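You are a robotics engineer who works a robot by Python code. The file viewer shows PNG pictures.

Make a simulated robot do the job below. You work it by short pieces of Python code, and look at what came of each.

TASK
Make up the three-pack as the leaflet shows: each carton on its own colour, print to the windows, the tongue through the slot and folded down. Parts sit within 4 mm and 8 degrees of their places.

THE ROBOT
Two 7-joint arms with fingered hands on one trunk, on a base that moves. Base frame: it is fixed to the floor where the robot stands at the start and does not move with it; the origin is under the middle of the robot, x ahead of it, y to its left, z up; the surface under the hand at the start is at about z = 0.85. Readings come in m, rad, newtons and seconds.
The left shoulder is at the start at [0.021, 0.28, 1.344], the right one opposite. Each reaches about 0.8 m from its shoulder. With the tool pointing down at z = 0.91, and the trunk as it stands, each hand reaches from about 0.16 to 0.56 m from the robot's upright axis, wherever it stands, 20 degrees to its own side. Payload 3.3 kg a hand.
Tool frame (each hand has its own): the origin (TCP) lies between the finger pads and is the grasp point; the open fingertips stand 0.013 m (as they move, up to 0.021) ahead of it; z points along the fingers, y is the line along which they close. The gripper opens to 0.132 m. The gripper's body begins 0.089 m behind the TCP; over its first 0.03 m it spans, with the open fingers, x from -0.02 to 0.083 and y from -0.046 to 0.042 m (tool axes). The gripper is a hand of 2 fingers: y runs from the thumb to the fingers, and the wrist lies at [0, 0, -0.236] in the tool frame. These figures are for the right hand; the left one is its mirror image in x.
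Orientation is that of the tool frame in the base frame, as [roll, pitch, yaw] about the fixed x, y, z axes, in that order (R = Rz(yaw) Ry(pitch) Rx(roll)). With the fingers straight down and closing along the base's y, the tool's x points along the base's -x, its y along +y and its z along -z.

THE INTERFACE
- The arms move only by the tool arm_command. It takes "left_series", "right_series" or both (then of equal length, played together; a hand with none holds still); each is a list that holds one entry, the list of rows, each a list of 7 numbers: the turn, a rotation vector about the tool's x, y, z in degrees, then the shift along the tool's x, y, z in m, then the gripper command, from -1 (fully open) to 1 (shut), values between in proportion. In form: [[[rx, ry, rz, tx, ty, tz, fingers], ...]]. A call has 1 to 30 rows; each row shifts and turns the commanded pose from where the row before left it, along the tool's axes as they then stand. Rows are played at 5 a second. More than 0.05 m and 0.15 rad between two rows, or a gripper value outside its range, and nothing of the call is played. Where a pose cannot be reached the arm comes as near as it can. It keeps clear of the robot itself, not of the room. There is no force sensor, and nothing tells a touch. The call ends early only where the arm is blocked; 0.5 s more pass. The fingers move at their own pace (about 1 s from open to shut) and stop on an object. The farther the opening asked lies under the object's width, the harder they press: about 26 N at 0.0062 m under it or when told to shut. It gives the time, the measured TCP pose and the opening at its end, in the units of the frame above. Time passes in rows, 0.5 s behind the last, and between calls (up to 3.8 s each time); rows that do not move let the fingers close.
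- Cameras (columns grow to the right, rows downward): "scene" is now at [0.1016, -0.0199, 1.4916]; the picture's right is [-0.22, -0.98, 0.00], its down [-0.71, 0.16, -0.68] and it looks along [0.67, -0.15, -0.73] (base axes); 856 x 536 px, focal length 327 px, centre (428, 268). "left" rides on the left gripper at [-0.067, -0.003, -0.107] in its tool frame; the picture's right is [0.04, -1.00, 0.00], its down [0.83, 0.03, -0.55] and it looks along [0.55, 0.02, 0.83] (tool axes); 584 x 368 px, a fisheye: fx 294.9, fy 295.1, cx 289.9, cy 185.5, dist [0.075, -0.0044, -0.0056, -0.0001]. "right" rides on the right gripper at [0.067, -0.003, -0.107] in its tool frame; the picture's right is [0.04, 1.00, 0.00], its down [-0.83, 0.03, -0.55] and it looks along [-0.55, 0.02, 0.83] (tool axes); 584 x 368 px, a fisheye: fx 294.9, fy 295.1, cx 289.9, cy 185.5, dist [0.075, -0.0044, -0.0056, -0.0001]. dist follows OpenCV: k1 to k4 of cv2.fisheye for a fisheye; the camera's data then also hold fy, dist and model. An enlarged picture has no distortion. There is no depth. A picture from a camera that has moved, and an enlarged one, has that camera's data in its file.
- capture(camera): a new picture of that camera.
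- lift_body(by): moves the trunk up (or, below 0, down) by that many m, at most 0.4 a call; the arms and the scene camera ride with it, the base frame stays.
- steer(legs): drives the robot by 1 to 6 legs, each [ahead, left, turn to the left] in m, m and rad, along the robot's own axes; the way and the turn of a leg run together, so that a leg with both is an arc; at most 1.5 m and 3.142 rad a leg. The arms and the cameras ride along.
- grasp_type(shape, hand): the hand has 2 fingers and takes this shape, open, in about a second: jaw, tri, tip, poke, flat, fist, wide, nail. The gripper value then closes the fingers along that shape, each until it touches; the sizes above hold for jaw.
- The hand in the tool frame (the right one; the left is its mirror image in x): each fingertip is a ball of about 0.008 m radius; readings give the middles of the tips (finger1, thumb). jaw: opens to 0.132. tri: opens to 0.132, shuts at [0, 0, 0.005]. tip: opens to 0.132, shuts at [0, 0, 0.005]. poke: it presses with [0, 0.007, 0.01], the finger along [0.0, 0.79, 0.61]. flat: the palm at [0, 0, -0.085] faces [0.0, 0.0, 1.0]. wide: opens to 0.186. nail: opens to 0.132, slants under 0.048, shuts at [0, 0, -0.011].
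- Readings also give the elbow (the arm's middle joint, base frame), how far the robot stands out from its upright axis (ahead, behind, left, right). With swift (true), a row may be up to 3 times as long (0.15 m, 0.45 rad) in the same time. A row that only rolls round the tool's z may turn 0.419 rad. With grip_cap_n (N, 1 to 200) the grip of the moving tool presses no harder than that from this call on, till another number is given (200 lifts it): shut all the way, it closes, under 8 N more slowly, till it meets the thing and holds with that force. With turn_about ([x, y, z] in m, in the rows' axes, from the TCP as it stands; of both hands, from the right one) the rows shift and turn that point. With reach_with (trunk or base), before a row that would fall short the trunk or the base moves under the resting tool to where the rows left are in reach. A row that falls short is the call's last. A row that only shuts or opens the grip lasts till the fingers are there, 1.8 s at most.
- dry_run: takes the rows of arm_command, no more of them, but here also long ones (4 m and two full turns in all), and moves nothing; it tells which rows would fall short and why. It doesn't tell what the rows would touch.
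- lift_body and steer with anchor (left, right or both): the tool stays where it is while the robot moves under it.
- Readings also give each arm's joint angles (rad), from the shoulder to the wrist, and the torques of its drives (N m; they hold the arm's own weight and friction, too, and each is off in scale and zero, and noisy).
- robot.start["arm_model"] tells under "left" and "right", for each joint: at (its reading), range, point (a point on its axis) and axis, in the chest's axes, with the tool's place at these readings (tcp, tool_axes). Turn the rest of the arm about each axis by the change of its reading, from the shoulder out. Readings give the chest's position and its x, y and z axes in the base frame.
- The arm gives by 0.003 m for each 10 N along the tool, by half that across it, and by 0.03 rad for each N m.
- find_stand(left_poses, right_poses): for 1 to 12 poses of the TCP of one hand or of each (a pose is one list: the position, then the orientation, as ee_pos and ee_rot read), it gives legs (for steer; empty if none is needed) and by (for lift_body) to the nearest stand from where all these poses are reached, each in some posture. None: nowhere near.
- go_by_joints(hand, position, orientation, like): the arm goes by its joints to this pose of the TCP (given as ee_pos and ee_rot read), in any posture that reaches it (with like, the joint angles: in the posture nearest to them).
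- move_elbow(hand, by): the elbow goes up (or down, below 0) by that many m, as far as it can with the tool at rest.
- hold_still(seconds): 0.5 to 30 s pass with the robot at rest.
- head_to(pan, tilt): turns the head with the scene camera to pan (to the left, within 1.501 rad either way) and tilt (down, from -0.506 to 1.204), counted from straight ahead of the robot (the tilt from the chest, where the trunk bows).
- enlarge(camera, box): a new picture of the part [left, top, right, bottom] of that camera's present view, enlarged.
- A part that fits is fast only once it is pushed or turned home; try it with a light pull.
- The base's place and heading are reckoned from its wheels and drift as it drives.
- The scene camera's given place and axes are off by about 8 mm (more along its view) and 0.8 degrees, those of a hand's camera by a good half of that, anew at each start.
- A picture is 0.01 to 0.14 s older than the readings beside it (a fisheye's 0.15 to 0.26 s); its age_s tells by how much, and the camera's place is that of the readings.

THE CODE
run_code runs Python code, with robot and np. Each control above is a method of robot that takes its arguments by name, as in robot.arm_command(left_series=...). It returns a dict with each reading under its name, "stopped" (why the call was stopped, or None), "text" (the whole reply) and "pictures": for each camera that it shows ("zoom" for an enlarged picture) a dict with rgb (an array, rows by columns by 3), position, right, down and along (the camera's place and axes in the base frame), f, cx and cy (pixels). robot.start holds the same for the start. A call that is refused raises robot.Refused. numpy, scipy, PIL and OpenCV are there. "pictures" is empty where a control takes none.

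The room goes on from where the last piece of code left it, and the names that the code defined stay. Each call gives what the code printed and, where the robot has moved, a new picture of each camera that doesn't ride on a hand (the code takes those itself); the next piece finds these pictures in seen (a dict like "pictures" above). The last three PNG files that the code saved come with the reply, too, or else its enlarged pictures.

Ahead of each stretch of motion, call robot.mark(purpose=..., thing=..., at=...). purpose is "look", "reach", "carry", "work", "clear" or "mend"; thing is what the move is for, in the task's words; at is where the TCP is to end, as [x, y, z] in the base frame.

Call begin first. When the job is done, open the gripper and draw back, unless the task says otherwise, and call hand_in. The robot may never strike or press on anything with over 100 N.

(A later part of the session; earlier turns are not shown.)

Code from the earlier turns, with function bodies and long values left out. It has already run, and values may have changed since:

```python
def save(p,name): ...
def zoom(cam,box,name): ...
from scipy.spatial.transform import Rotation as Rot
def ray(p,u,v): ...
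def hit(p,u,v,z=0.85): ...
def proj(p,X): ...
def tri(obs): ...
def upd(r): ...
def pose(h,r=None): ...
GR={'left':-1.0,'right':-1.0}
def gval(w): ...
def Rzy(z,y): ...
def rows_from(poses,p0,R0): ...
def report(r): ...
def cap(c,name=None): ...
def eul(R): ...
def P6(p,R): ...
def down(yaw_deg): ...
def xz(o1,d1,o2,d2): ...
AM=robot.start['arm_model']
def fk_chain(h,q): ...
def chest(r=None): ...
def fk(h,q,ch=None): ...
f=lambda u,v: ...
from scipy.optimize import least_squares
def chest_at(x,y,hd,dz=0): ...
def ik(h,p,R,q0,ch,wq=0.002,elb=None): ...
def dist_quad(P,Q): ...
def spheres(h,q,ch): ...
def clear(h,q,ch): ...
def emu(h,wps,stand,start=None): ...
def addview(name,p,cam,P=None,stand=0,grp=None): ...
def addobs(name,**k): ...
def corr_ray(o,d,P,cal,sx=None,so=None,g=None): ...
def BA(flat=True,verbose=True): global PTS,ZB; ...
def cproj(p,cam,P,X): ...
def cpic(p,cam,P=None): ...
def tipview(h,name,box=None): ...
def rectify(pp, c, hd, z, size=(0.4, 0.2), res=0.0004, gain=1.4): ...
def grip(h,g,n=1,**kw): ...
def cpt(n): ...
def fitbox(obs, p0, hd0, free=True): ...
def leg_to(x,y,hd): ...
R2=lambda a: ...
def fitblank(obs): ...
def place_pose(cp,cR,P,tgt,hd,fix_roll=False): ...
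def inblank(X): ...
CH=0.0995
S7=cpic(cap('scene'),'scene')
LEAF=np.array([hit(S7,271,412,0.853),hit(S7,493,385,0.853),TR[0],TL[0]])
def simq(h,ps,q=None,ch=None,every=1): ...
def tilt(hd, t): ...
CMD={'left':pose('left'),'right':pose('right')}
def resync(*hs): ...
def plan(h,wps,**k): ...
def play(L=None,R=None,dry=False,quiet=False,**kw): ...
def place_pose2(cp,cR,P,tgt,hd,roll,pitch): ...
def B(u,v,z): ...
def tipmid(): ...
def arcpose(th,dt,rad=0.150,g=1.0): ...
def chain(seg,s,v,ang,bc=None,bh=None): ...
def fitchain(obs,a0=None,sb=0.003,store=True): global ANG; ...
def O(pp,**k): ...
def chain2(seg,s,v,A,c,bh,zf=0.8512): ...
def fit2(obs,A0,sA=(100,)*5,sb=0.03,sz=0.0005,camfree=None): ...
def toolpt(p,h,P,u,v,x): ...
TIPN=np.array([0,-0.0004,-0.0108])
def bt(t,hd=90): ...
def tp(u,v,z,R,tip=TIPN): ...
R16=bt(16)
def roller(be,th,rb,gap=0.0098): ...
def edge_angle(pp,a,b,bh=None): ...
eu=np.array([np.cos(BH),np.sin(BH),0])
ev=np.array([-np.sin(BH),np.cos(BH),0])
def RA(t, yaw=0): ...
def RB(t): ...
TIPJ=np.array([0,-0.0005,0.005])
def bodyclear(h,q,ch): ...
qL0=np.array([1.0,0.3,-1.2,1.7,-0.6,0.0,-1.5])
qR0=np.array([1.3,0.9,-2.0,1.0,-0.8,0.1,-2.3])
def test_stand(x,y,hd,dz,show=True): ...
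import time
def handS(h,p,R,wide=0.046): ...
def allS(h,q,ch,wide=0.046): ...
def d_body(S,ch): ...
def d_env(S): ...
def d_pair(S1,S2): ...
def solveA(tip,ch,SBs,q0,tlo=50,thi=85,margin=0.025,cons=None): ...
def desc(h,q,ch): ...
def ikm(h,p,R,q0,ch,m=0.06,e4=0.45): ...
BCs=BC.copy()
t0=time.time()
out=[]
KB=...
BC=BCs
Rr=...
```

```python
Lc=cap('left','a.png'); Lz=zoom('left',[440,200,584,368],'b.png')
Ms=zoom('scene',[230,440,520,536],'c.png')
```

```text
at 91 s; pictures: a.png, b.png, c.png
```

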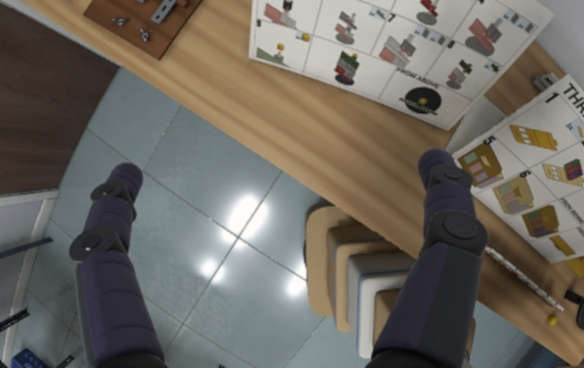

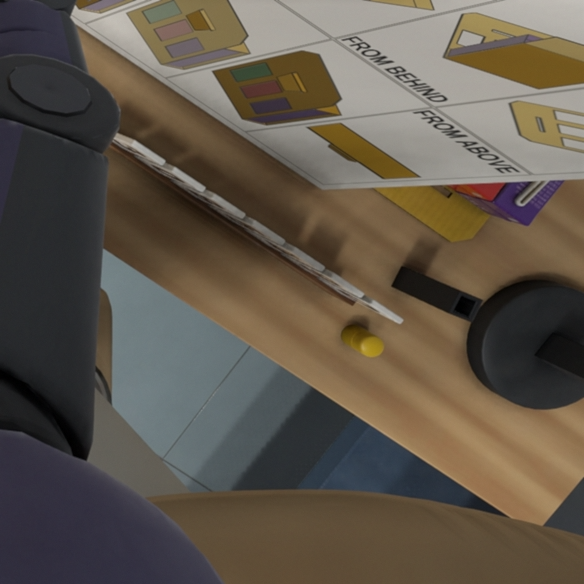

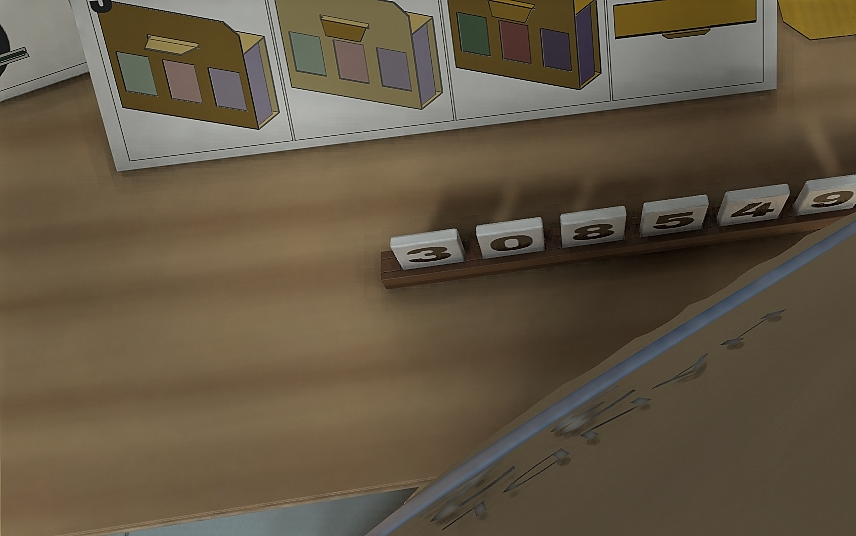

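```python
pm=cpic(Ms,'scene'); pl=cpic(Lz,'left')
print('edge',hit(pm,40,533,0.85),hit(pm,415,481,0.85),hit(pl,105,246,0.85),hit(pl,540,524,0.85))
print('rack',hit(pm,386,289,0.85),hit(pl,355,303,0.85),'tile top',hit(pm,425,232,0.895),hit(pl,402,322,0.895))
lg=leg_to(0.183,-0.26,np.radians(27)); print(lg)
robot.mark(purpose='mend',thing='stand for both hands at the pack',at=list(map(float,pose('right')[0])))
r=upd(robot.steer(legs=[lg],anchor='right')); report(r); resync()
```

```text
edge [0.2911 0.2601 0.85  ] [0.3054 0.0716 0.85  ] [ 0.3146 -0.0181  0.85  ] [ 0.3749 -0.5914  0.85  ]
rack [0.3955 0.0955 0.85  ] [ 0.4337 -0.2654  0.85  ] tile top [0.4136 0.0686 0.895 ] [ 0.436  -0.2531  0.895 ]
[-0.11741129477865767, -0.2258824470255732, -0.238761101961531]
stopped None t 96.4
left [0.4197 0.2    1.2803] [-3.138  0.524 -2.661] w 0.132 q [2.628, 0.78, -2.056, 2.128, -1.29, 0.26, -1.845] elb [0.0991, 0.2229, 1.5316]
right [ 0.7101 -0.2666  0.9648] [-3.14  -0.002 -3.056] w 0.131 q [1.56, 0.375, -1.878, 1.201, -1.274, 0.098, 1.234] elb [0.618, -0.4431, 1.331]
base [0.1843, -0.2568, 0.475] chest [0.1914, -0.2563, 1.3408] [0.006, 0.0031, 1.0] [-0.623, 0.138]
at 96 s; pictures: scene
```

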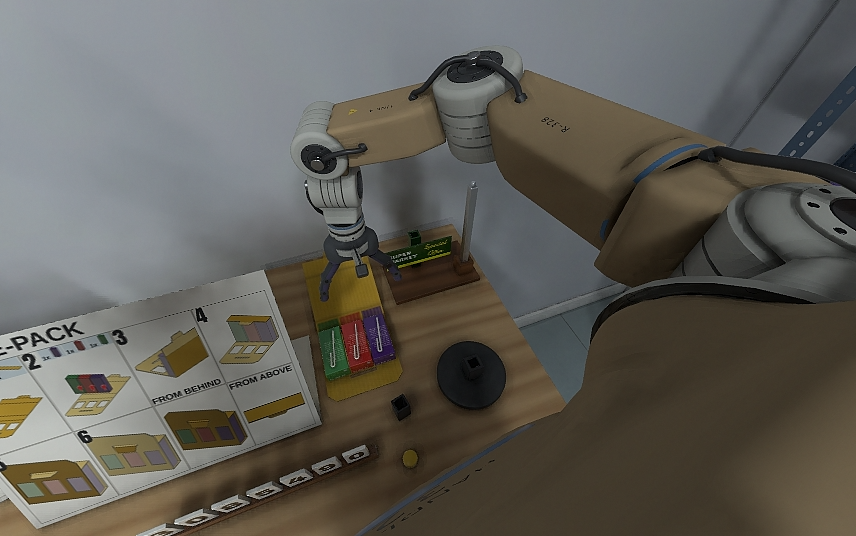

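```python
P_M2=pose('right')
M2s=zoom('scene',[295,295,435,425],'a.png'); M2=zoom('right',[220,0,500,170],'b.png'); M2w=zoom('scene',[230,170,530,470],'c.png')
```

```text
at 96 s; pictures: a.png, b.png, c.png
```

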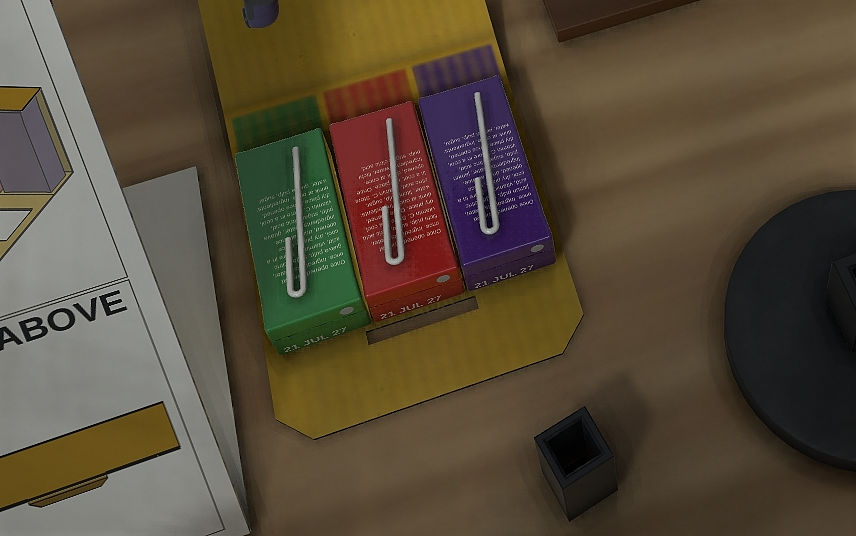

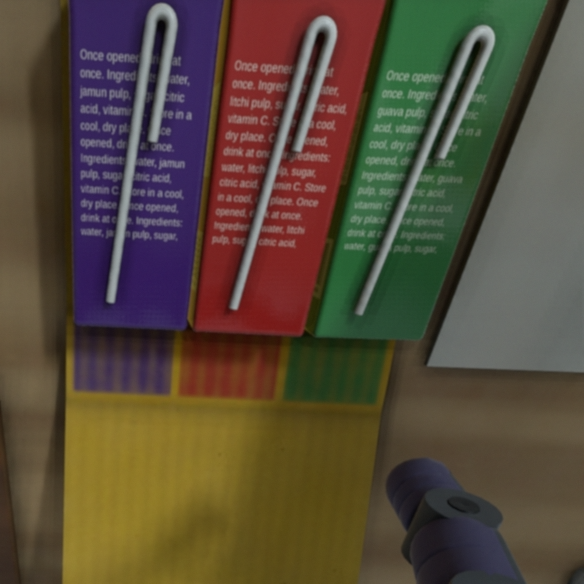

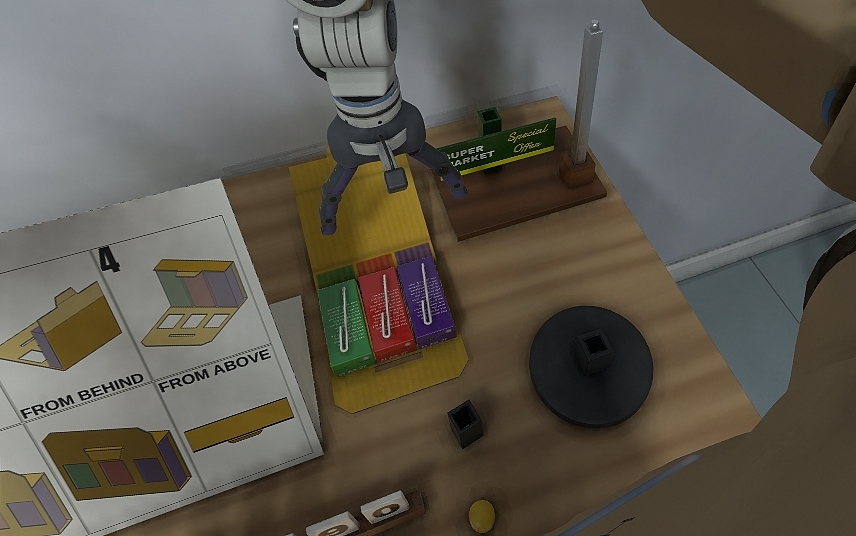

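```python
ps=cpic(M2s,'scene'); pt=cpic(M2,'right',P_M2); pw=cpic(M2w,'scene')
A,c_s,h_s=fit2(O(ps,FLf=(315,439),FRf=(564,354),FRs=(583,313),FLs=(275,418),sfL=(365,331),sfR=(475,296),snR=(479,308),snL=(369,345),pfR=(492,43),pfL=(412,65),rfR_=(405,68),rfL_=(324,91),gfR=(316,94),gfL=(231,119)),[0,17,24,26,26],sA=(0.01,100,1,1,1))
A,c_h,h_h=fit2(O(pt,pfR=(73,390),pfL=(171,393),rfR_=(179,394),rfL_=(275,398),gfR=(284,399),gfL=(376,403)),[0,17,24,26,26],sA=(0.01,1,1,1,1))
BC,BH=c_h,np.radians((np.degrees(h_s)+np.degrees(h_h))/2); SOFF=np.array([*(c_h-c_s),0]); print('scene offset',SOFF)
eu=np.array([np.cos(BH),np.sin(BH),0]); ev=np.array([-np.sin(BH),np.cos(BH),0])
zt=0.8517+0.0284
print('hand: bottom ends',[inblank(hit(pt,*a,zt))[:2] for a in [(74,325),(187,329),(194,330),(305,335),(315,336),(423,341)]])
print('scene: bottom ends',[inblank(hit(ps,*a,zt)+SOFF)[:2] for a in [(499,74),(418,97),(413,101),(330,124),(322,127),(235,152)]])
print('scene: top ends',[inblank(hit(ps,*a,zt)+SOFF)[:2] for a in [(549,231),(461,261),(455,268),(363,296),(360,297),(264,330)]])
print('leaflet corner',inblank(hit(pw,324,455,0.853)+SOFF),'base sheet',inblank(hit(pt,427,366,0.853)),'sleeve',[inblank(hit(ps,*a,0.895)+SOFF)[:2] for a in [(584,407),(613,455),(534,438)]])
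print('disc',[inblank(hit(pw,*a,0.862)+SOFF)[:2] for a in [(531,365),(585,307),(653,365)]],'board',[inblank(hit(pw,*a,0.85)+SOFF)[:2] for a in [(458,239),(606,196)]])
TRn=tri([(S7,494,236),(pw,221,179)]); print(TRn, inblank(TRn[0]+SOFF))
```

```text
front,base,back,lid,tongue [-0.  17.7 24.  26.  26. ] +- [0.  3.8 1.  1.  1. ] centre [ 0.708  -0.2257] 4.24 zf 0.8512 rms 0.3
front,base,back,lid,tongue [ 0.  17.2 24.  26.  26. ] +- [0.  0.9 1.  1.  1. ] centre [ 0.7055 -0.2279] 4.61 zf 0.8513 rms 0.73
scene offset [-0.0025 -0.0021  0.    ]
hand: bottom ends [array([-19.1772, -68.6512]), array([-19.8575, -24.5512]), array([-19.6163, -21.7643]), array([-19.8863,  22.2952]), array([-19.7018,  26.3543]), array([-19.9157,  69.9841])]
scene: bottom ends [array([-19.9957, -68.2555]), array([-19.5119, -24.9514]), array([-21.0298, -21.9804]), array([-20.1922,  21.0215]), array([-20.575 ,  25.1865]), array([-20.2358,  69.0094])]
scene: top ends [array([-115.828 ,  -68.1899]), array([-116.5877,  -24.4558]), array([-119.1011,  -20.9381]), array([-118.1846,   22.8001]), array([-118.1976,   24.2131]), array([-119.089 ,   68.7404])]
leaflet corner [-196.2492   92.2617    1.458 ] base sheet [-2.3035 93.3015  1.458 ] sleeve [array([-208.2699,  -58.5474]), array([-231.7153,  -64.1702]), array([-213.613 ,  -34.7096])]
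disc [array([-182.9487, -135.4536]), array([-138.6116, -220.4117]), array([-228.3094, -261.2287])] board [array([  13.5317, -108.8006]), array([  13.5674, -322.8564])]
(array([ 0.6542, -0.1364,  1.114 ]), [0.0006628071163847311, 0.0006628071163850565]) [-46.7819  93.2014 262.4625]
at 96 s; pictures: none, as the robot has not moved
```

```python
g75=gval(0.075); R0_=bt(0)
robot.mark(purpose='mend',thing='fallen red carton: push its top end free',at=list(map(float,B(-0.039,-0.045,0.875))))
Rr=[(B(0.0,-0.043,0.955),R0_,g75),(B(-0.001,-0.0445,0.938),R0_,g75),(B(-0.002,-0.0445,0.918),R0_,g75),(B(-0.003,-0.0445,0.898),R0_,g75),(B(-0.003,-0.0445,0.882),R0_,g75),(B(-0.006,-0.0445,0.8745),R0_,g75)]
Rr+=[(B(u,-0.0445,0.874),R0_,g75) for u in (-0.013,-0.021,-0.029,-0.036,-0.039)]
Rr+=[(B(-0.036,-0.0445,0.882),R0_,g75),(B(-0.037,-0.043,0.905),R0_,g75),(B(-0.055,-0.035,0.922),bt(4),g75),(B(-0.082,-0.022,0.925),bt(10),gval(0.07)),(B(-0.11,-0.009,0.922),bt(16),gval(0.068)),(B(-0.132,-0.002,0.916),bt(20),gval(0.068)),(B(-0.143,0.0005,0.91),bt(22),gval(0.068))]
simq('right',Rr,every=5); d=play(R=Rr,dry=True)
if 'every row' in d['text']:
    r=play(R=Rr); P_M3=pose('right'); M3=zoom('right',[190,20,420,260],'a.png'); M3s=zoom('scene',[295,295,435,425],'b.png')
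```

```text
[ 1.53  0.37 -1.89  1.17 -1.25  0.09  1.22] 0.0 (np.float64(0.093), 'hand')
[ 1.36  0.3  -1.96  0.99 -1.09  0.07  1.15] 0.0 (np.float64(0.08), 'wrist')
[ 1.36  0.37 -1.92  1.22 -1.1  -0.05  1.28] 0.0 (np.float64(0.074), 'wrist')
[ 1.42  0.27 -1.91  1.79 -1.34 -0.49  1.95] 0.0 (np.float64(0.063), 'hand')
[ 1.37  0.1  -1.99  1.85 -1.45 -0.63  2.24] 0.0 (np.float64(0.073), 'hand')
every row is in reach
right fingertips at the last pose, as now bent (base frame): [[0.559, -0.167, 0.905], [0.571, -0.314, 0.905]]
right err mm [-1.034  -4.0825  0.7   ] deg [ 0.1113 -0.3377  0.1676]
stopped None t 101.2
left [0.4192 0.2011 1.2799] [-3.134  0.524 -2.659] w 0.132 q [2.627, 0.78, -2.058, 2.128, -1.288, 0.257, -1.843] elb [0.1009, 0.2212, 1.5309]
right [ 0.5619 -0.2425  0.9107] [ 3.14   0.39  -3.062] w 0.0674 q [1.485, 0.038, -2.149, 1.906, -1.314, -0.571, 2.328] elb [0.5849, -0.3557, 1.2979]
base [0.1843, -0.2567, 0.475] chest [0.1899, -0.2546, 1.3415] [0.0053, 0.0039, 1.0] [-0.623, 0.138]
at 101 s; pictures: scene, a.png, b.png
```

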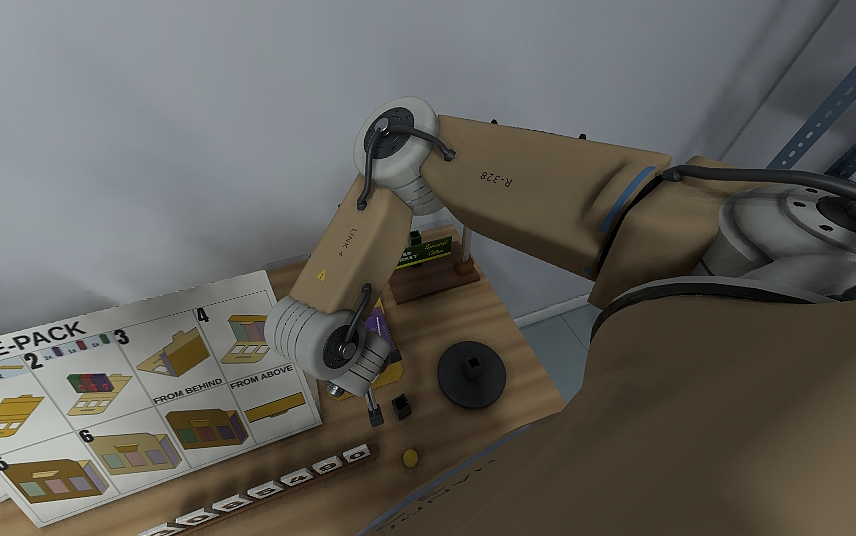

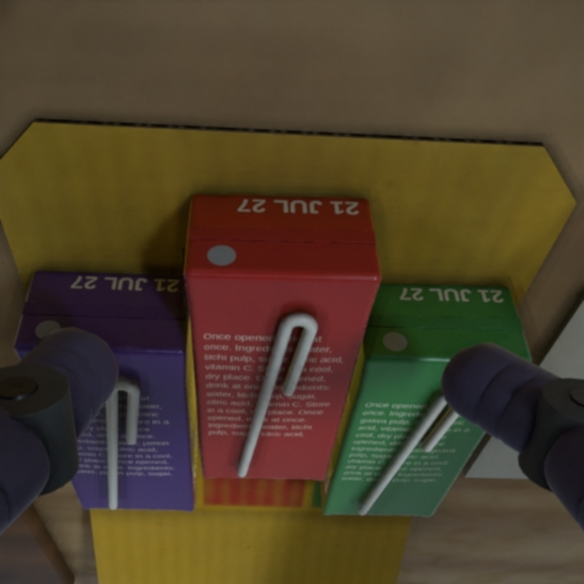

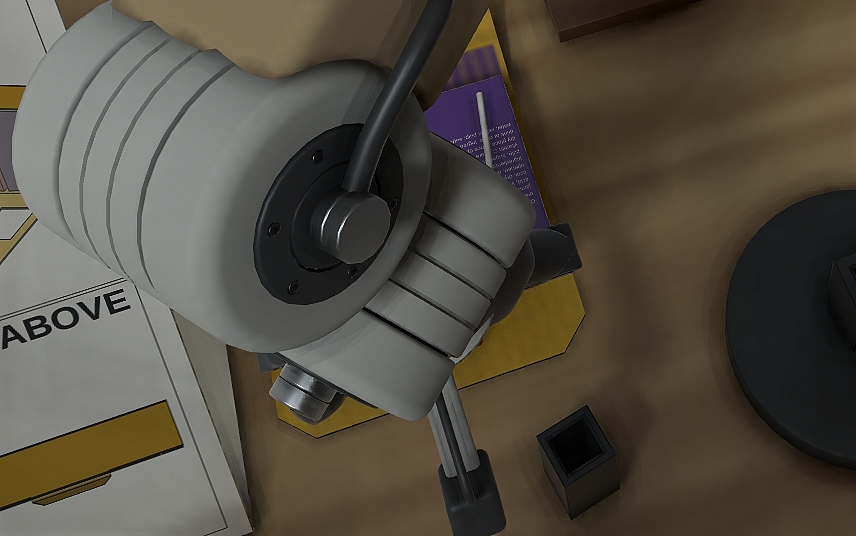

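```python
pt=cpic(M3,'right',P_M3)
print('red top end',[inblank(hit(pt,*a,z))[:2] for a,z in [((192,195),0.8517),((368,199),0.8517),((185,272),0.880),((381,279),0.880)]],'bottom',[inblank(hit(pt,*a,0.88))[:2] for a in [(203,477),(325,479)]])
print('purple/green top',[inblank(hit(pt,*a,0.8517))[:2] for a in [(36,271),(182,277),(380,283),(510,288)]],'front edge',[inblank(hit(pt,*a,0.8517))[:2] for a in [(34,122),(543,146)]])
def ball(u,v,z,R): return tp(u,v,z,R,np.array([0,-0.0003,0.0045]))
ZM=0.8659
for t in (22,12):
    ps_=[(ball(-0.135,0.0005,ZM,bt(t)),bt(t),0)]+[(ball(-0.046-0.088*np.cos(a)+0.0142*np.sin(a),0.0005,0.8517+0.088*np.sin(a)+0.0142*np.cos(a),bt(t*(1-a/1.57))),bt(t*(1-a/1.57)),0) for a in np.radians([20,45,70,90])]
    simq('right',ps_)
```

```text
red top end [array([-144.9032,  -24.5386]), array([-145.9767,   19.7354]), array([-145.9429,  -24.5074]), array([-146.1037,   19.88  ])] bottom [array([-48.0076, -21.8876]), array([-48.9082,  21.2703])]
purple/green top [array([-116.7583,  -69.6784]), array([-116.5857,  -28.2229]), array([-117.1974,   29.0865]), array([-117.1818,   67.454 ])] front edge [array([-162.7269,  -59.5429]), array([-162.6951,   57.3411])]
[ 1.4   0.04 -2.21  1.73 -1.17 -0.6   2.16] 0.0 (np.float64(0.058), 'hand')
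[ 1.49  0.13 -2.15  1.78 -1.15 -0.46  2.06] 0.0 (np.float64(0.057), 'hand')
[ 1.58  0.23 -2.09  1.72 -1.11 -0.25  1.88] 0.0 (np.float64(0.049), 'hand')
[ 1.62  0.27 -2.08  1.52 -1.08 -0.02  1.66] 0.0 (np.float64(0.043), 'hand')
[ 1.61  0.23 -2.12  1.25 -1.06  0.2   1.47] 0.0 (np.float64(0.044), 'hand')
[ 1.61  0.23 -2.12  1.25 -1.06  0.2   1.47] 0.0 (np.float64(0.044), 'hand')
[ 1.43  0.15 -2.16  1.68 -1.05 -0.4   1.94] 0.0 (np.float64(0.052), 'hand')
[ 1.51  0.2  -2.12  1.71 -1.07 -0.29  1.9 ] 0.0 (np.float64(0.051), 'hand')
[ 1.58  0.25 -2.08  1.65 -1.08 -0.13  1.79] 0.0 (np.float64(0.046), 'hand')
[ 1.62  0.27 -2.09  1.48 -1.07  0.04  1.62] 0.0 (np.float64(0.043), 'hand')
[ 1.62  0.23 -2.13  1.25 -1.05  0.2   1.47] 0.0 (np.float64(0.044), 'hand')
[ 1.62  0.23 -2.13  1.25 -1.05  0.2   1.47] 0.0 (np.float64(0.044), 'hand')
at 101 s; pictures: none, as the robot has not moved
```

```python
robot.mark(purpose='mend',thing='fallen red carton: stand it up',at=list(map(float,B(0.0,-0.15,0.94))))
R22=bt(22); OFF=np.array([0,-0.002,0.0005])
Rr=plan('right',[(ball(-0.136,-0.001,0.885,R22)-OFF,R22),(ball(-0.1345,-0.001,ZM,R22)-OFF,R22)],v=0.016)
r=play(R=Rr); print(inblank(tipmid()))
P_M4=pose('right'); M4=zoom('right',[190,40,420,280],'a.png')
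```

```text
right err mm [-0.6206 -1.412  -1.1723] deg [-0.0043 -0.3468  0.1204]
stopped None t 102.4
left [0.4191 0.2012 1.2798] [-3.134  0.524 -2.659] w 0.132 q [2.627, 0.78, -2.058, 2.128, -1.288, 0.257, -1.845] elb [0.1009, 0.2212, 1.5309]
right [ 0.5692 -0.2385  0.8684] [-3.141  0.39  -3.062] w 0.0674 q [1.381, 0.042, -2.199, 1.745, -1.196, -0.63, 2.173] elb [0.5821, -0.3598, 1.2718]
base [0.1843, -0.2567, 0.475] chest [0.1899, -0.2545, 1.3415] [0.0053, 0.0039, 1.0] [-0.623, 0.138]
[-134.4772   -0.1636   12.2278]
at 102 s; pictures: scene, a.png
```

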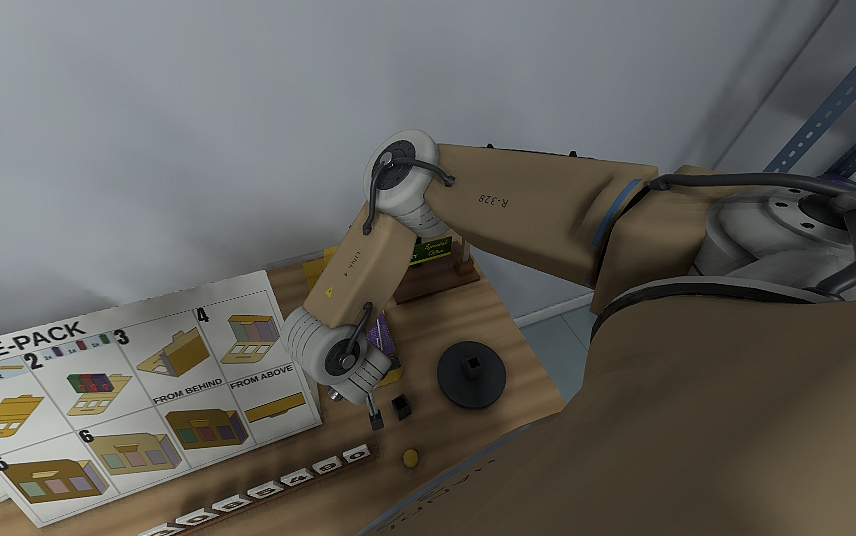

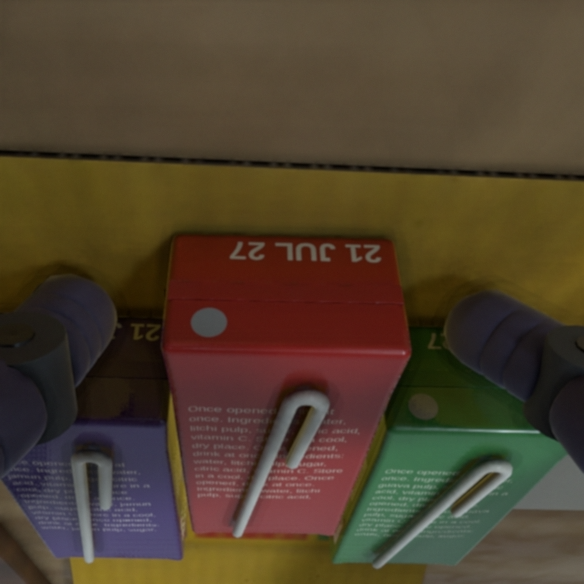

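```python
p0,R0=CMD['right']
r=play(R=[(p0+np.array([0,-0.0008,0.001]),R0,GR['right']),(p0+np.array([0,-0.0008,0.001]),R0,1.0)],grip_cap_n=4)
for i in range(3):
    if r['right_gripper_width']>0.046: r=upd(robot.hold_still(seconds=0.5)); print(r['right_gripper_width'])
print(r['right_gripper_width'],inblank(tipmid()),r['right_joint torques'])
def swing(ub,v,along,hh,t0,t1,angs,off=None):
    off=OFF if off is None else off; out=[]
    for a in np.radians(angs):
        R=bt(t0+(t1-t0)*a/(np.pi/2))
        out.append((ball(ub-along*np.cos(a)+hh*np.sin(a),v,0.8517+along*np.sin(a)+hh*np.cos(a),R)-off,R,1.0))
    return out
OFF=np.array([-0.0003,-0.0008,-0.001])
Rr=swing(-0.047,-0.001,0.0875,0.0135,22,0,[3,10,19,29,39,49,59,68,74,77])
if r['right_gripper_width']<0.046 and r['right_gripper_width']>0.038:
    r=play(R=Rr); print(inblank(tipmid()),r['right_joint torques'])
    P_M5=pose('right'); M5=zoom('right',[190,20,420,280],'a.png'); M5s=zoom('scene',[295,265,435,425],'b.png')
```

```text
right err mm [ 0.1794 -1.912  -1.2723] deg [ 0.1113 -0.3377  0.1676]
stopped None t 104.1
left [0.4192 0.2013 1.2798] [-3.136  0.523 -2.659] w 0.132 q [2.627, 0.78, -2.058, 2.128, -1.288, 0.257, -1.845] elb [0.1009, 0.2212, 1.5309]
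right [ 0.57   -0.2398  0.8693] [ 3.14   0.39  -3.062] w 0.043 q [1.382, 0.045, -2.199, 1.751, -1.196, -0.632, 2.175] elb [0.5778, -0.3594, 1.2742]
base [0.1843, -0.2567, 0.475] chest [0.19, -0.2545, 1.3415] [0.0054, 0.004, 1.0] [-0.623, 0.138]
0.043 [-134.5476   -0.2629   13.41  ] [11.8, -0.54, 4.07, 1.32, -0.29, -0.23, 0.02]
right err mm [-0.2818 -1.6732  0.3127] deg [-0.1889 -0.2182  0.1787]
stopped None t 106.4
left [0.4194 0.2009 1.2799] [-3.136  0.523 -2.659] w 0.132 q [2.627, 0.782, -2.056, 2.131, -1.29, 0.258, -1.843] elb [0.0966, 0.2229, 1.532]
right [ 0.652  -0.2336  0.9458] [-3.138  0.059 -3.061] w 0.043 q [1.616, 0.283, -2.054, 1.482, -1.105, 0.019, 1.606] elb [0.6153, -0.4171, 1.3405]
base [0.1843, -0.2567, 0.475] chest [0.191, -0.2549, 1.3416] [0.0058, 0.0038, 1.0] [-0.623, 0.138]
[-53.8097  -0.4384  89.6471] [14.58, -0.07, 4.39, -0.52, -0.04, 0.06, -0.01]
at 106 s; pictures: scene, a.png, b.png
```

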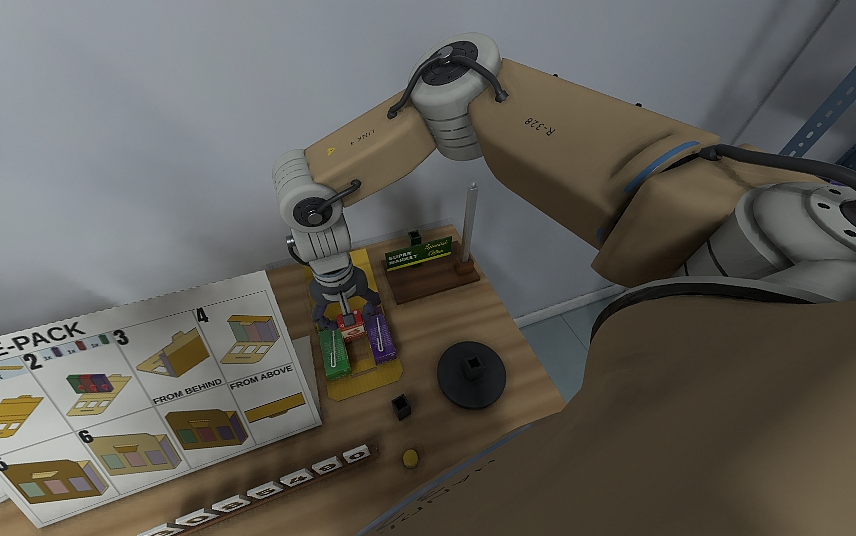

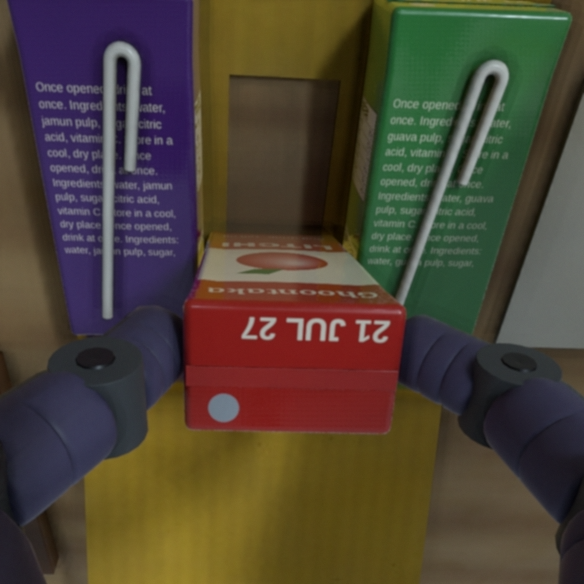

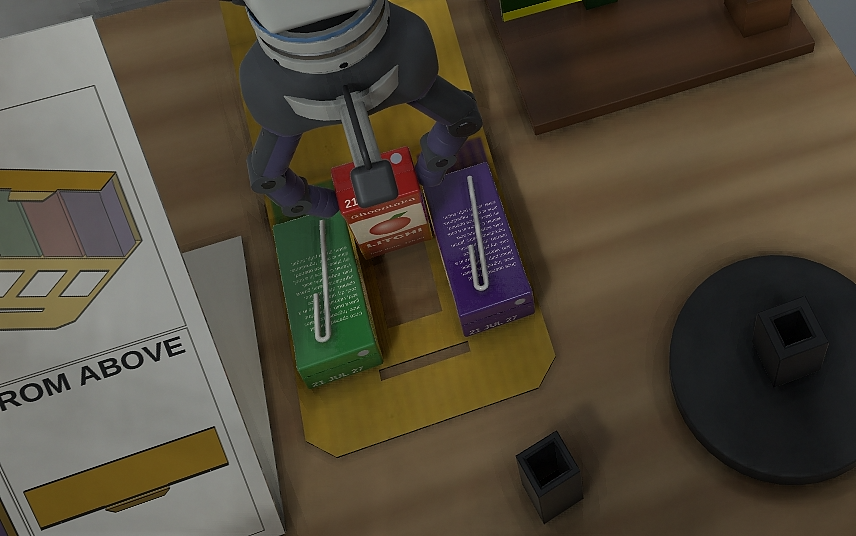

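```python
def fitbox2(obs,p0,rpy0):
    def un(x): return p0+x[:3],Rot.from_rotvec(x[3:]).as_matrix()@Rot.from_euler('xyz',rpy0,degrees=True).as_matrix()
    def f(x):
        p,R=un(x); e=[(proj(pp,p+R@cpt(n))[0]-[u,v])/pp['f']/0.0015 for pp,n,u,v in obs]
        return np.concatenate(e+[x[:3]/0.05,x[3:]/1.0])
    s=least_squares(f,np.zeros(6),x_scale=0.001); p,R=un(s.x)
    e=np.degrees(Rot.from_matrix(Rot.from_euler('z',-BH).as_matrix()@R).as_euler('xyz'))
    print('bottom',inblank(p).round(1),'top',inblank(p+R[:,2]*CH).round(1),'rpy rel blank',e.round(1),'rms',np.sqrt((s.fun[:-6]**2).mean()).round(2))
    return p,R
pt=cpic(M5,'right',P_M5)
cp,cR=fitbox2([(pt,'fRt',182,300),(pt,'fLt',407,306),(pt,'bLt',391,434),(pt,'bRt',186,429),(pt,'fRb',208,233),(pt,'fLb',338,236)],B(-0.033,0,0.853),[0,-13,4.5])
TMP1=(-0.035,-0.135); TMP2=(-0.035,-0.215)
p0,R0=CMD['right']
Rr=plan('right',[(ball(-0.040,-0.001,0.955,bt(0))-OFF,bt(0)),(ball(-0.038,-0.012,0.982,bt(0))-OFF,None),(ball(-0.036,-0.09,0.985,bt(0))-OFF,None),(ball(*TMP1,0.965,bt(0))-OFF,None)],v=0.022)
print(np.array([inblank(p) for p,R,_ in Rr]).round(0)); d=play(R=Rr,dry=True)
```

```text
bottom [-29.6  -1.    5.7] top [-56.6  -1.6 101.4] rpy rel blank [  0.1 -15.8   1. ] rms 1.32
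[[ -45.    0.  101.]
 [ -38.   -2.  120.]
 [ -38.  -12.  136.]
 [ -37.  -28.  138.]
 [ -36.  -50.  138.]
 [ -36.  -74.  139.]
 [ -36.  -95.  139.]
 [ -35. -114.  132.]
 [ -35. -128.  123.]
 [ -35. -134.  119.]]
every row is in reach
right fingertips at the last pose, as now bent (base frame): [[0.679, -0.336, 0.965], [0.683, -0.394, 0.966]]
at 106 s; pictures: scene
```

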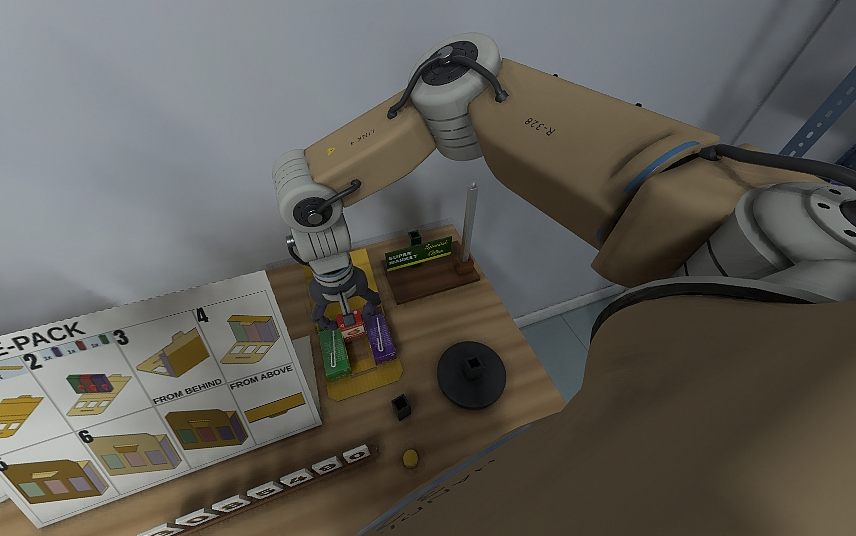

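```python
TMP1=(-0.025,-0.128)
Rr=plan('right',[(ball(-0.042,-0.001,0.955,bt(0))-OFF,bt(0)),(ball(-0.041,-0.003,0.988,bt(0))-OFF,None),(ball(-0.036,-0.05,0.994,bt(-2))-OFF,bt(-2)),(ball(-0.03,-0.112,0.988,bt(-4))-OFF,bt(-4)),(ball(*TMP1,0.955,bt(-4))-OFF,None)],v=0.024)
print(np.array([inblank(p) for p,R,_ in Rr]).round(0)); d=play(R=Rr,dry=True)
if 'every row' in d['text']:
    r=play(R=Rr); print(inblank(tipmid()))
    P_M6=pose('right'); M6=zoom('right',[190,20,420,280],'a.png'); M6s=zoom('scene',[330,235,490,425],'b.png')
```

```text
[[ -44.    0.  103.]
 [ -41.   -0.  127.]
 [ -40.   -4.  143.]
 [ -38.  -27.  147.]
 [ -35.  -54.  148.]
 [ -33.  -79.  147.]
 [ -31. -103.  144.]
 [ -28. -117.  136.]
 [ -26. -125.  119.]
 [ -24. -127.  109.]]
every row is in reach
right fingertips at the last pose, as now bent (base frame): [[0.688, -0.329, 0.955], [0.693, -0.386, 0.956]]
right err mm [-0.8909 -2.3978 -0.389 ] deg [-0.122  -0.3435  0.0285]
stopped None t 109.5
left [0.4197 0.1997 1.28  ] [-3.136  0.523 -2.659] w 0.132 q [2.628, 0.78, -2.056, 2.128, -1.29, 0.26, -1.845] elb [0.0966, 0.2229, 1.532]
right [ 0.6902 -0.3587  0.9601] [-3.139 -0.064 -3.064] w 0.043 q [1.703, 0.641, -2.14, 1.553, -1.096, 0.171, 1.307] elb [0.6233, -0.5211, 1.3598]
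base [0.1843, -0.2567, 0.475] chest [0.1916, -0.2567, 1.3404] [0.0062, 0.0031, 1.0] [-0.623, 0.138]
[ -26.2762 -127.859   104.2516]
at 110 s; pictures: scene, a.png, b.png
```

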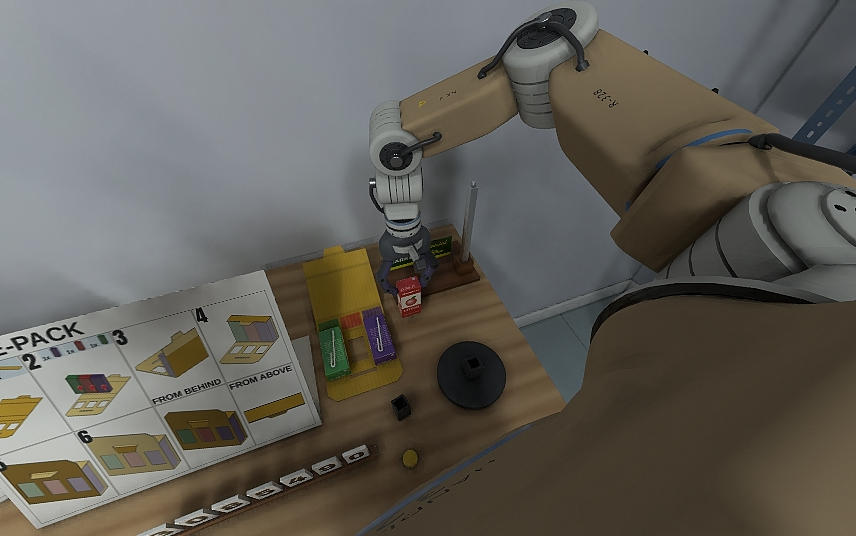

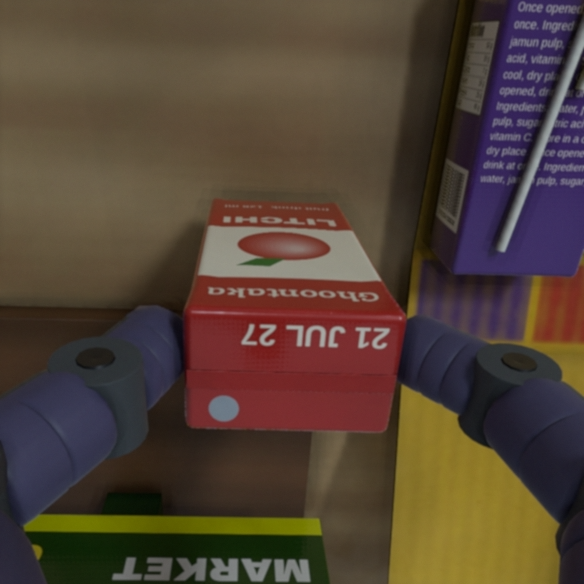

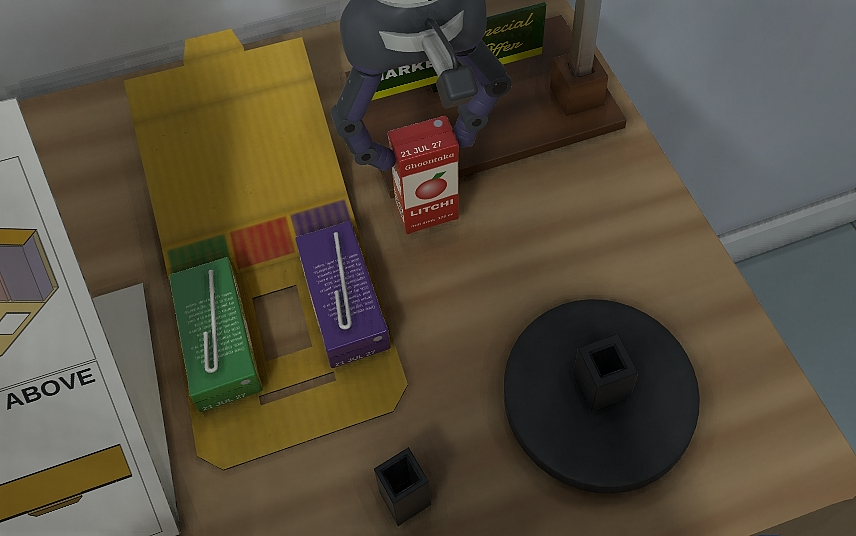

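```python
pt=cpic(M6,'right',P_M6)
cp,cR=fitbox2([(pt,'fRt',181,310),(pt,'fLt',406,316),(pt,'bLt',387,433),(pt,'bRt',188,428),(pt,'fRb',213,198),(pt,'fLb',337,201)],B(-0.025,-0.128,0.868),[0,0,4.5])
e=np.degrees(Rot.from_matrix(Rot.from_euler('z',-BH).as_matrix()@cR).as_euler('xyz'))
low=min((cp+cR@cpt(n))[2] for n in ('fLb','fRb','bLb','bRb')); print(low)
if abs(e[1])<8 and abs(e[0])<5:
    p0,R0=CMD['right']; dz=0.8498-(low+cp[2])/2
    r=play(R=[(p0+np.array([0,0,dz*t]),R0,1.0) for t in (0.35,0.7,0.92,1.0)])
    r=grip('right',gval(0.07),grip_cap_n=12)
    M7s=zoom('scene',[330,235,490,425],'b.png'); P_M7=pose('right'); M7=zoom('right',[190,20,420,280],'a.png')
```

```text
bottom [ -24.3 -127.7   13.9] top [ -25.4 -128.3  113.4] rpy rel blank [ 0.4 -0.6  1. ] rms 1.28
0.8651186856222078
right err mm [-0.2909 -2.4978  0.2778] deg [-0.1224 -0.3434 -0.0861]
stopped None t 110.5
left [0.4196 0.1997 1.28  ] [-3.136  0.523 -2.659] w 0.132 q [2.628, 0.782, -2.056, 2.129, -1.29, 0.26, -1.845] elb [0.0966, 0.2229, 1.532]
right [ 0.6908 -0.3588  0.9453] [-3.139 -0.064 -3.066] w 0.043 q [1.663, 0.627, -2.145, 1.515, -1.07, 0.159, 1.292] elb [0.6259, -0.5172, 1.3492]
base [0.1843, -0.2567, 0.475] chest [0.1916, -0.2568, 1.3404] [0.0061, 0.0031, 1.0] [-0.623, 0.138]
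stopped None t 111.7
left [0.4196 0.1998 1.28  ] [-3.136  0.523 -2.659] w 0.132 q [2.628, 0.78, -2.056, 2.128, -1.29, 0.26, -1.845] elb [0.0966, 0.2229, 1.532]
right [ 0.6918 -0.3589  0.9457] [-3.139 -0.064 -3.064] w 0.0694 q [1.662, 0.623, -2.145, 1.511, -1.068, 0.159, 1.292] elb [0.6261, -0.5146, 1.3478]
base [0.1843, -0.2567, 0.475] chest [0.1914, -0.2567, 1.3404] [0.006, 0.0031, 1.0] [-0.623, 0.138]
[[-0.0002, 0.0433, 0.0046], [0.0002, -0.043, 0.0057]]
at 112 s; pictures: scene, b.png, a.png
```

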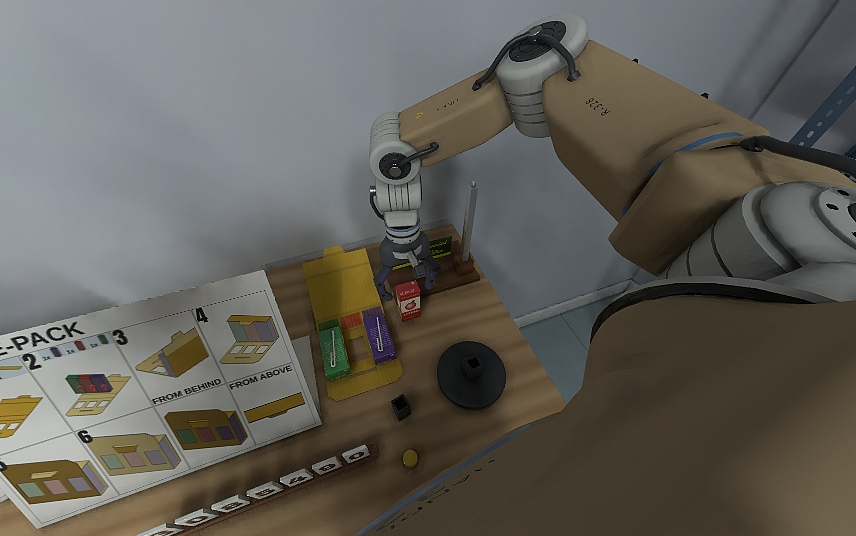

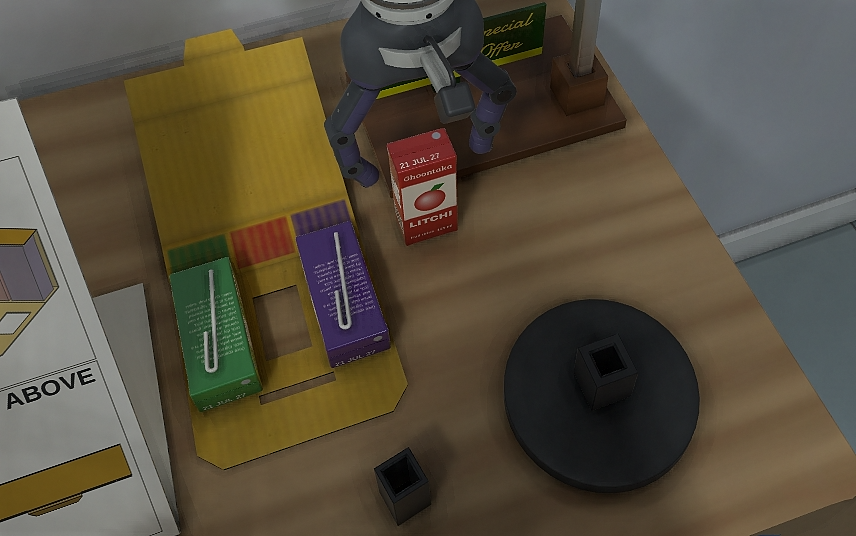

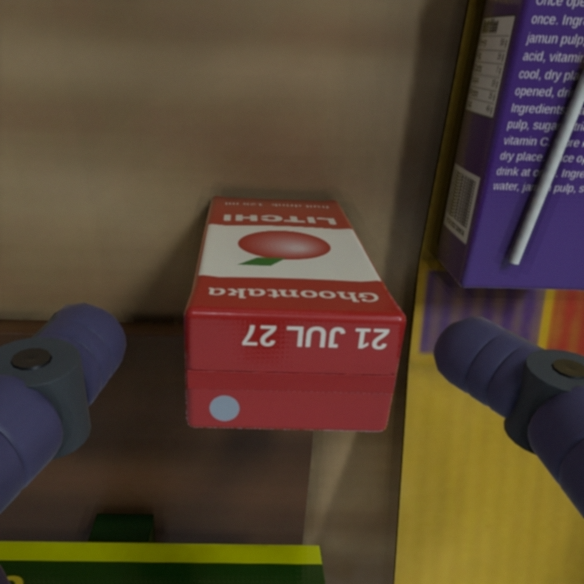

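```python
import inspect
names=[k for k,v in globals().items() if callable(v) and getattr(v,'__module__',None) in (None,'__main__',globals().get('__name__')) and not k.startswith('_')]
print(names)
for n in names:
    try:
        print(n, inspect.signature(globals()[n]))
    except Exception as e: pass
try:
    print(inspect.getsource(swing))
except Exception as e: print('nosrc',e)
p=cap('scene','s_now.png')
print(type(p), p.keys() if hasattr(p,'keys') else None)
```

```text
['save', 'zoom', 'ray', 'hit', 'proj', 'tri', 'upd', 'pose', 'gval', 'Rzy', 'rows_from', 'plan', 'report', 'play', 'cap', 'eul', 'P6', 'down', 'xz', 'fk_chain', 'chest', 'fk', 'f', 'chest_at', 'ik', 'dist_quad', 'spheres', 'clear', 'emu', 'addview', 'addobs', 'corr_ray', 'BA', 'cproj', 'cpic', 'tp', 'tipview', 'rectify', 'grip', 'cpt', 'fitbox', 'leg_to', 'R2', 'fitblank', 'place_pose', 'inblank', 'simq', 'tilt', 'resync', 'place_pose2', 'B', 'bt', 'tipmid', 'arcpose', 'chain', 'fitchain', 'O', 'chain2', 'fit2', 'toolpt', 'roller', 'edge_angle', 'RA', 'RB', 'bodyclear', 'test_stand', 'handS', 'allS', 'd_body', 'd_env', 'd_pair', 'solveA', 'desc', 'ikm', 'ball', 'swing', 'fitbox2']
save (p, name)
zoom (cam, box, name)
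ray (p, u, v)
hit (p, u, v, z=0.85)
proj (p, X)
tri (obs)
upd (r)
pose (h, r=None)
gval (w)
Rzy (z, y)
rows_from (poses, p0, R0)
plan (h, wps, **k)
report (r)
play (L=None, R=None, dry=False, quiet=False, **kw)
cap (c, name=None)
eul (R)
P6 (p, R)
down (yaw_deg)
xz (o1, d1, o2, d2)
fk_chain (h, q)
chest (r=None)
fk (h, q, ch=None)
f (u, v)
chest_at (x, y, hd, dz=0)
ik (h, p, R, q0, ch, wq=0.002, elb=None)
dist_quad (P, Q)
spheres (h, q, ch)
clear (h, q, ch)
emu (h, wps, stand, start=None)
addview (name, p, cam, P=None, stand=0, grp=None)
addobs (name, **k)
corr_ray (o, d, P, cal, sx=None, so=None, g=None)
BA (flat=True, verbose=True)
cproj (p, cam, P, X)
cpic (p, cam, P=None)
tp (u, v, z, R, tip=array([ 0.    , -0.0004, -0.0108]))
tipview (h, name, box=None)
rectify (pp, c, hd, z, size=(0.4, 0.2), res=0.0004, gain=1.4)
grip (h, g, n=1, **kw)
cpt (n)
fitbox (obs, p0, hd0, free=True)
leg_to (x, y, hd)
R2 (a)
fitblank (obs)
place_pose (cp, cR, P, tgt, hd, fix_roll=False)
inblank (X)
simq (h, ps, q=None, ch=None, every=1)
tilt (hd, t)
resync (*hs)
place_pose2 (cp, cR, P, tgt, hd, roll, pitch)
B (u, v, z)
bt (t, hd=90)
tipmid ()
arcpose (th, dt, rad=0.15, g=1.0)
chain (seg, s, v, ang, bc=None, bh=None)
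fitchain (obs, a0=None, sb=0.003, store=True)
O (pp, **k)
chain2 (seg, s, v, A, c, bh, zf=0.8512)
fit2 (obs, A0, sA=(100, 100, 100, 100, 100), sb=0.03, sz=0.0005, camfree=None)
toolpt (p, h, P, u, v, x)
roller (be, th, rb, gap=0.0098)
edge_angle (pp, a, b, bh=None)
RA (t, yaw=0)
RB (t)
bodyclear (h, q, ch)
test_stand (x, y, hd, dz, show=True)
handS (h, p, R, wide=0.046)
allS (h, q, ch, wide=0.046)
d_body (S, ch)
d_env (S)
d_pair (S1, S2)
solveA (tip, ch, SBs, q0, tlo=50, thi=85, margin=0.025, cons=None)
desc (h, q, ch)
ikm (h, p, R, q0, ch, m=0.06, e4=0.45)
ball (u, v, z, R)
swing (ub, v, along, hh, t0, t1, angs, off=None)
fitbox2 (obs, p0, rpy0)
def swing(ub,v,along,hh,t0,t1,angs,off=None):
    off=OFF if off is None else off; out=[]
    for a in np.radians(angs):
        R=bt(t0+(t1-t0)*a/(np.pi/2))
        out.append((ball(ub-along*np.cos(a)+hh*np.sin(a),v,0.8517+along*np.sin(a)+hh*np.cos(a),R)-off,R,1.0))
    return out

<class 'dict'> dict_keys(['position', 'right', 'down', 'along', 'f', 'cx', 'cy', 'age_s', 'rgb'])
at 112 s; pictures: s_now.png
```

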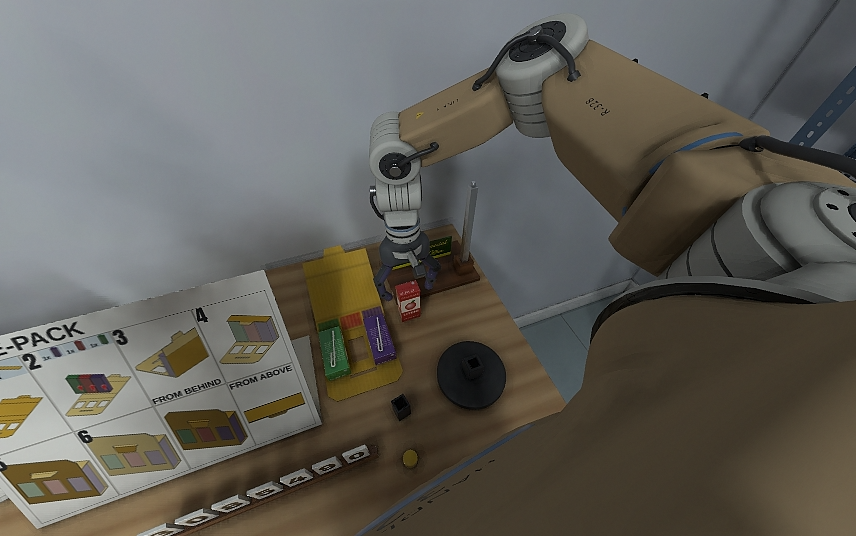

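```python
z1=zoom('scene',[270,230,470,420],'z_blank.png')
z2=zoom('scene',[0,290,330,536],'z_leaf.png')
pr=cap('right','r_now.png')
```

```text
at 112 s; pictures: z_blank.png, z_leaf.png, r_now.png
```

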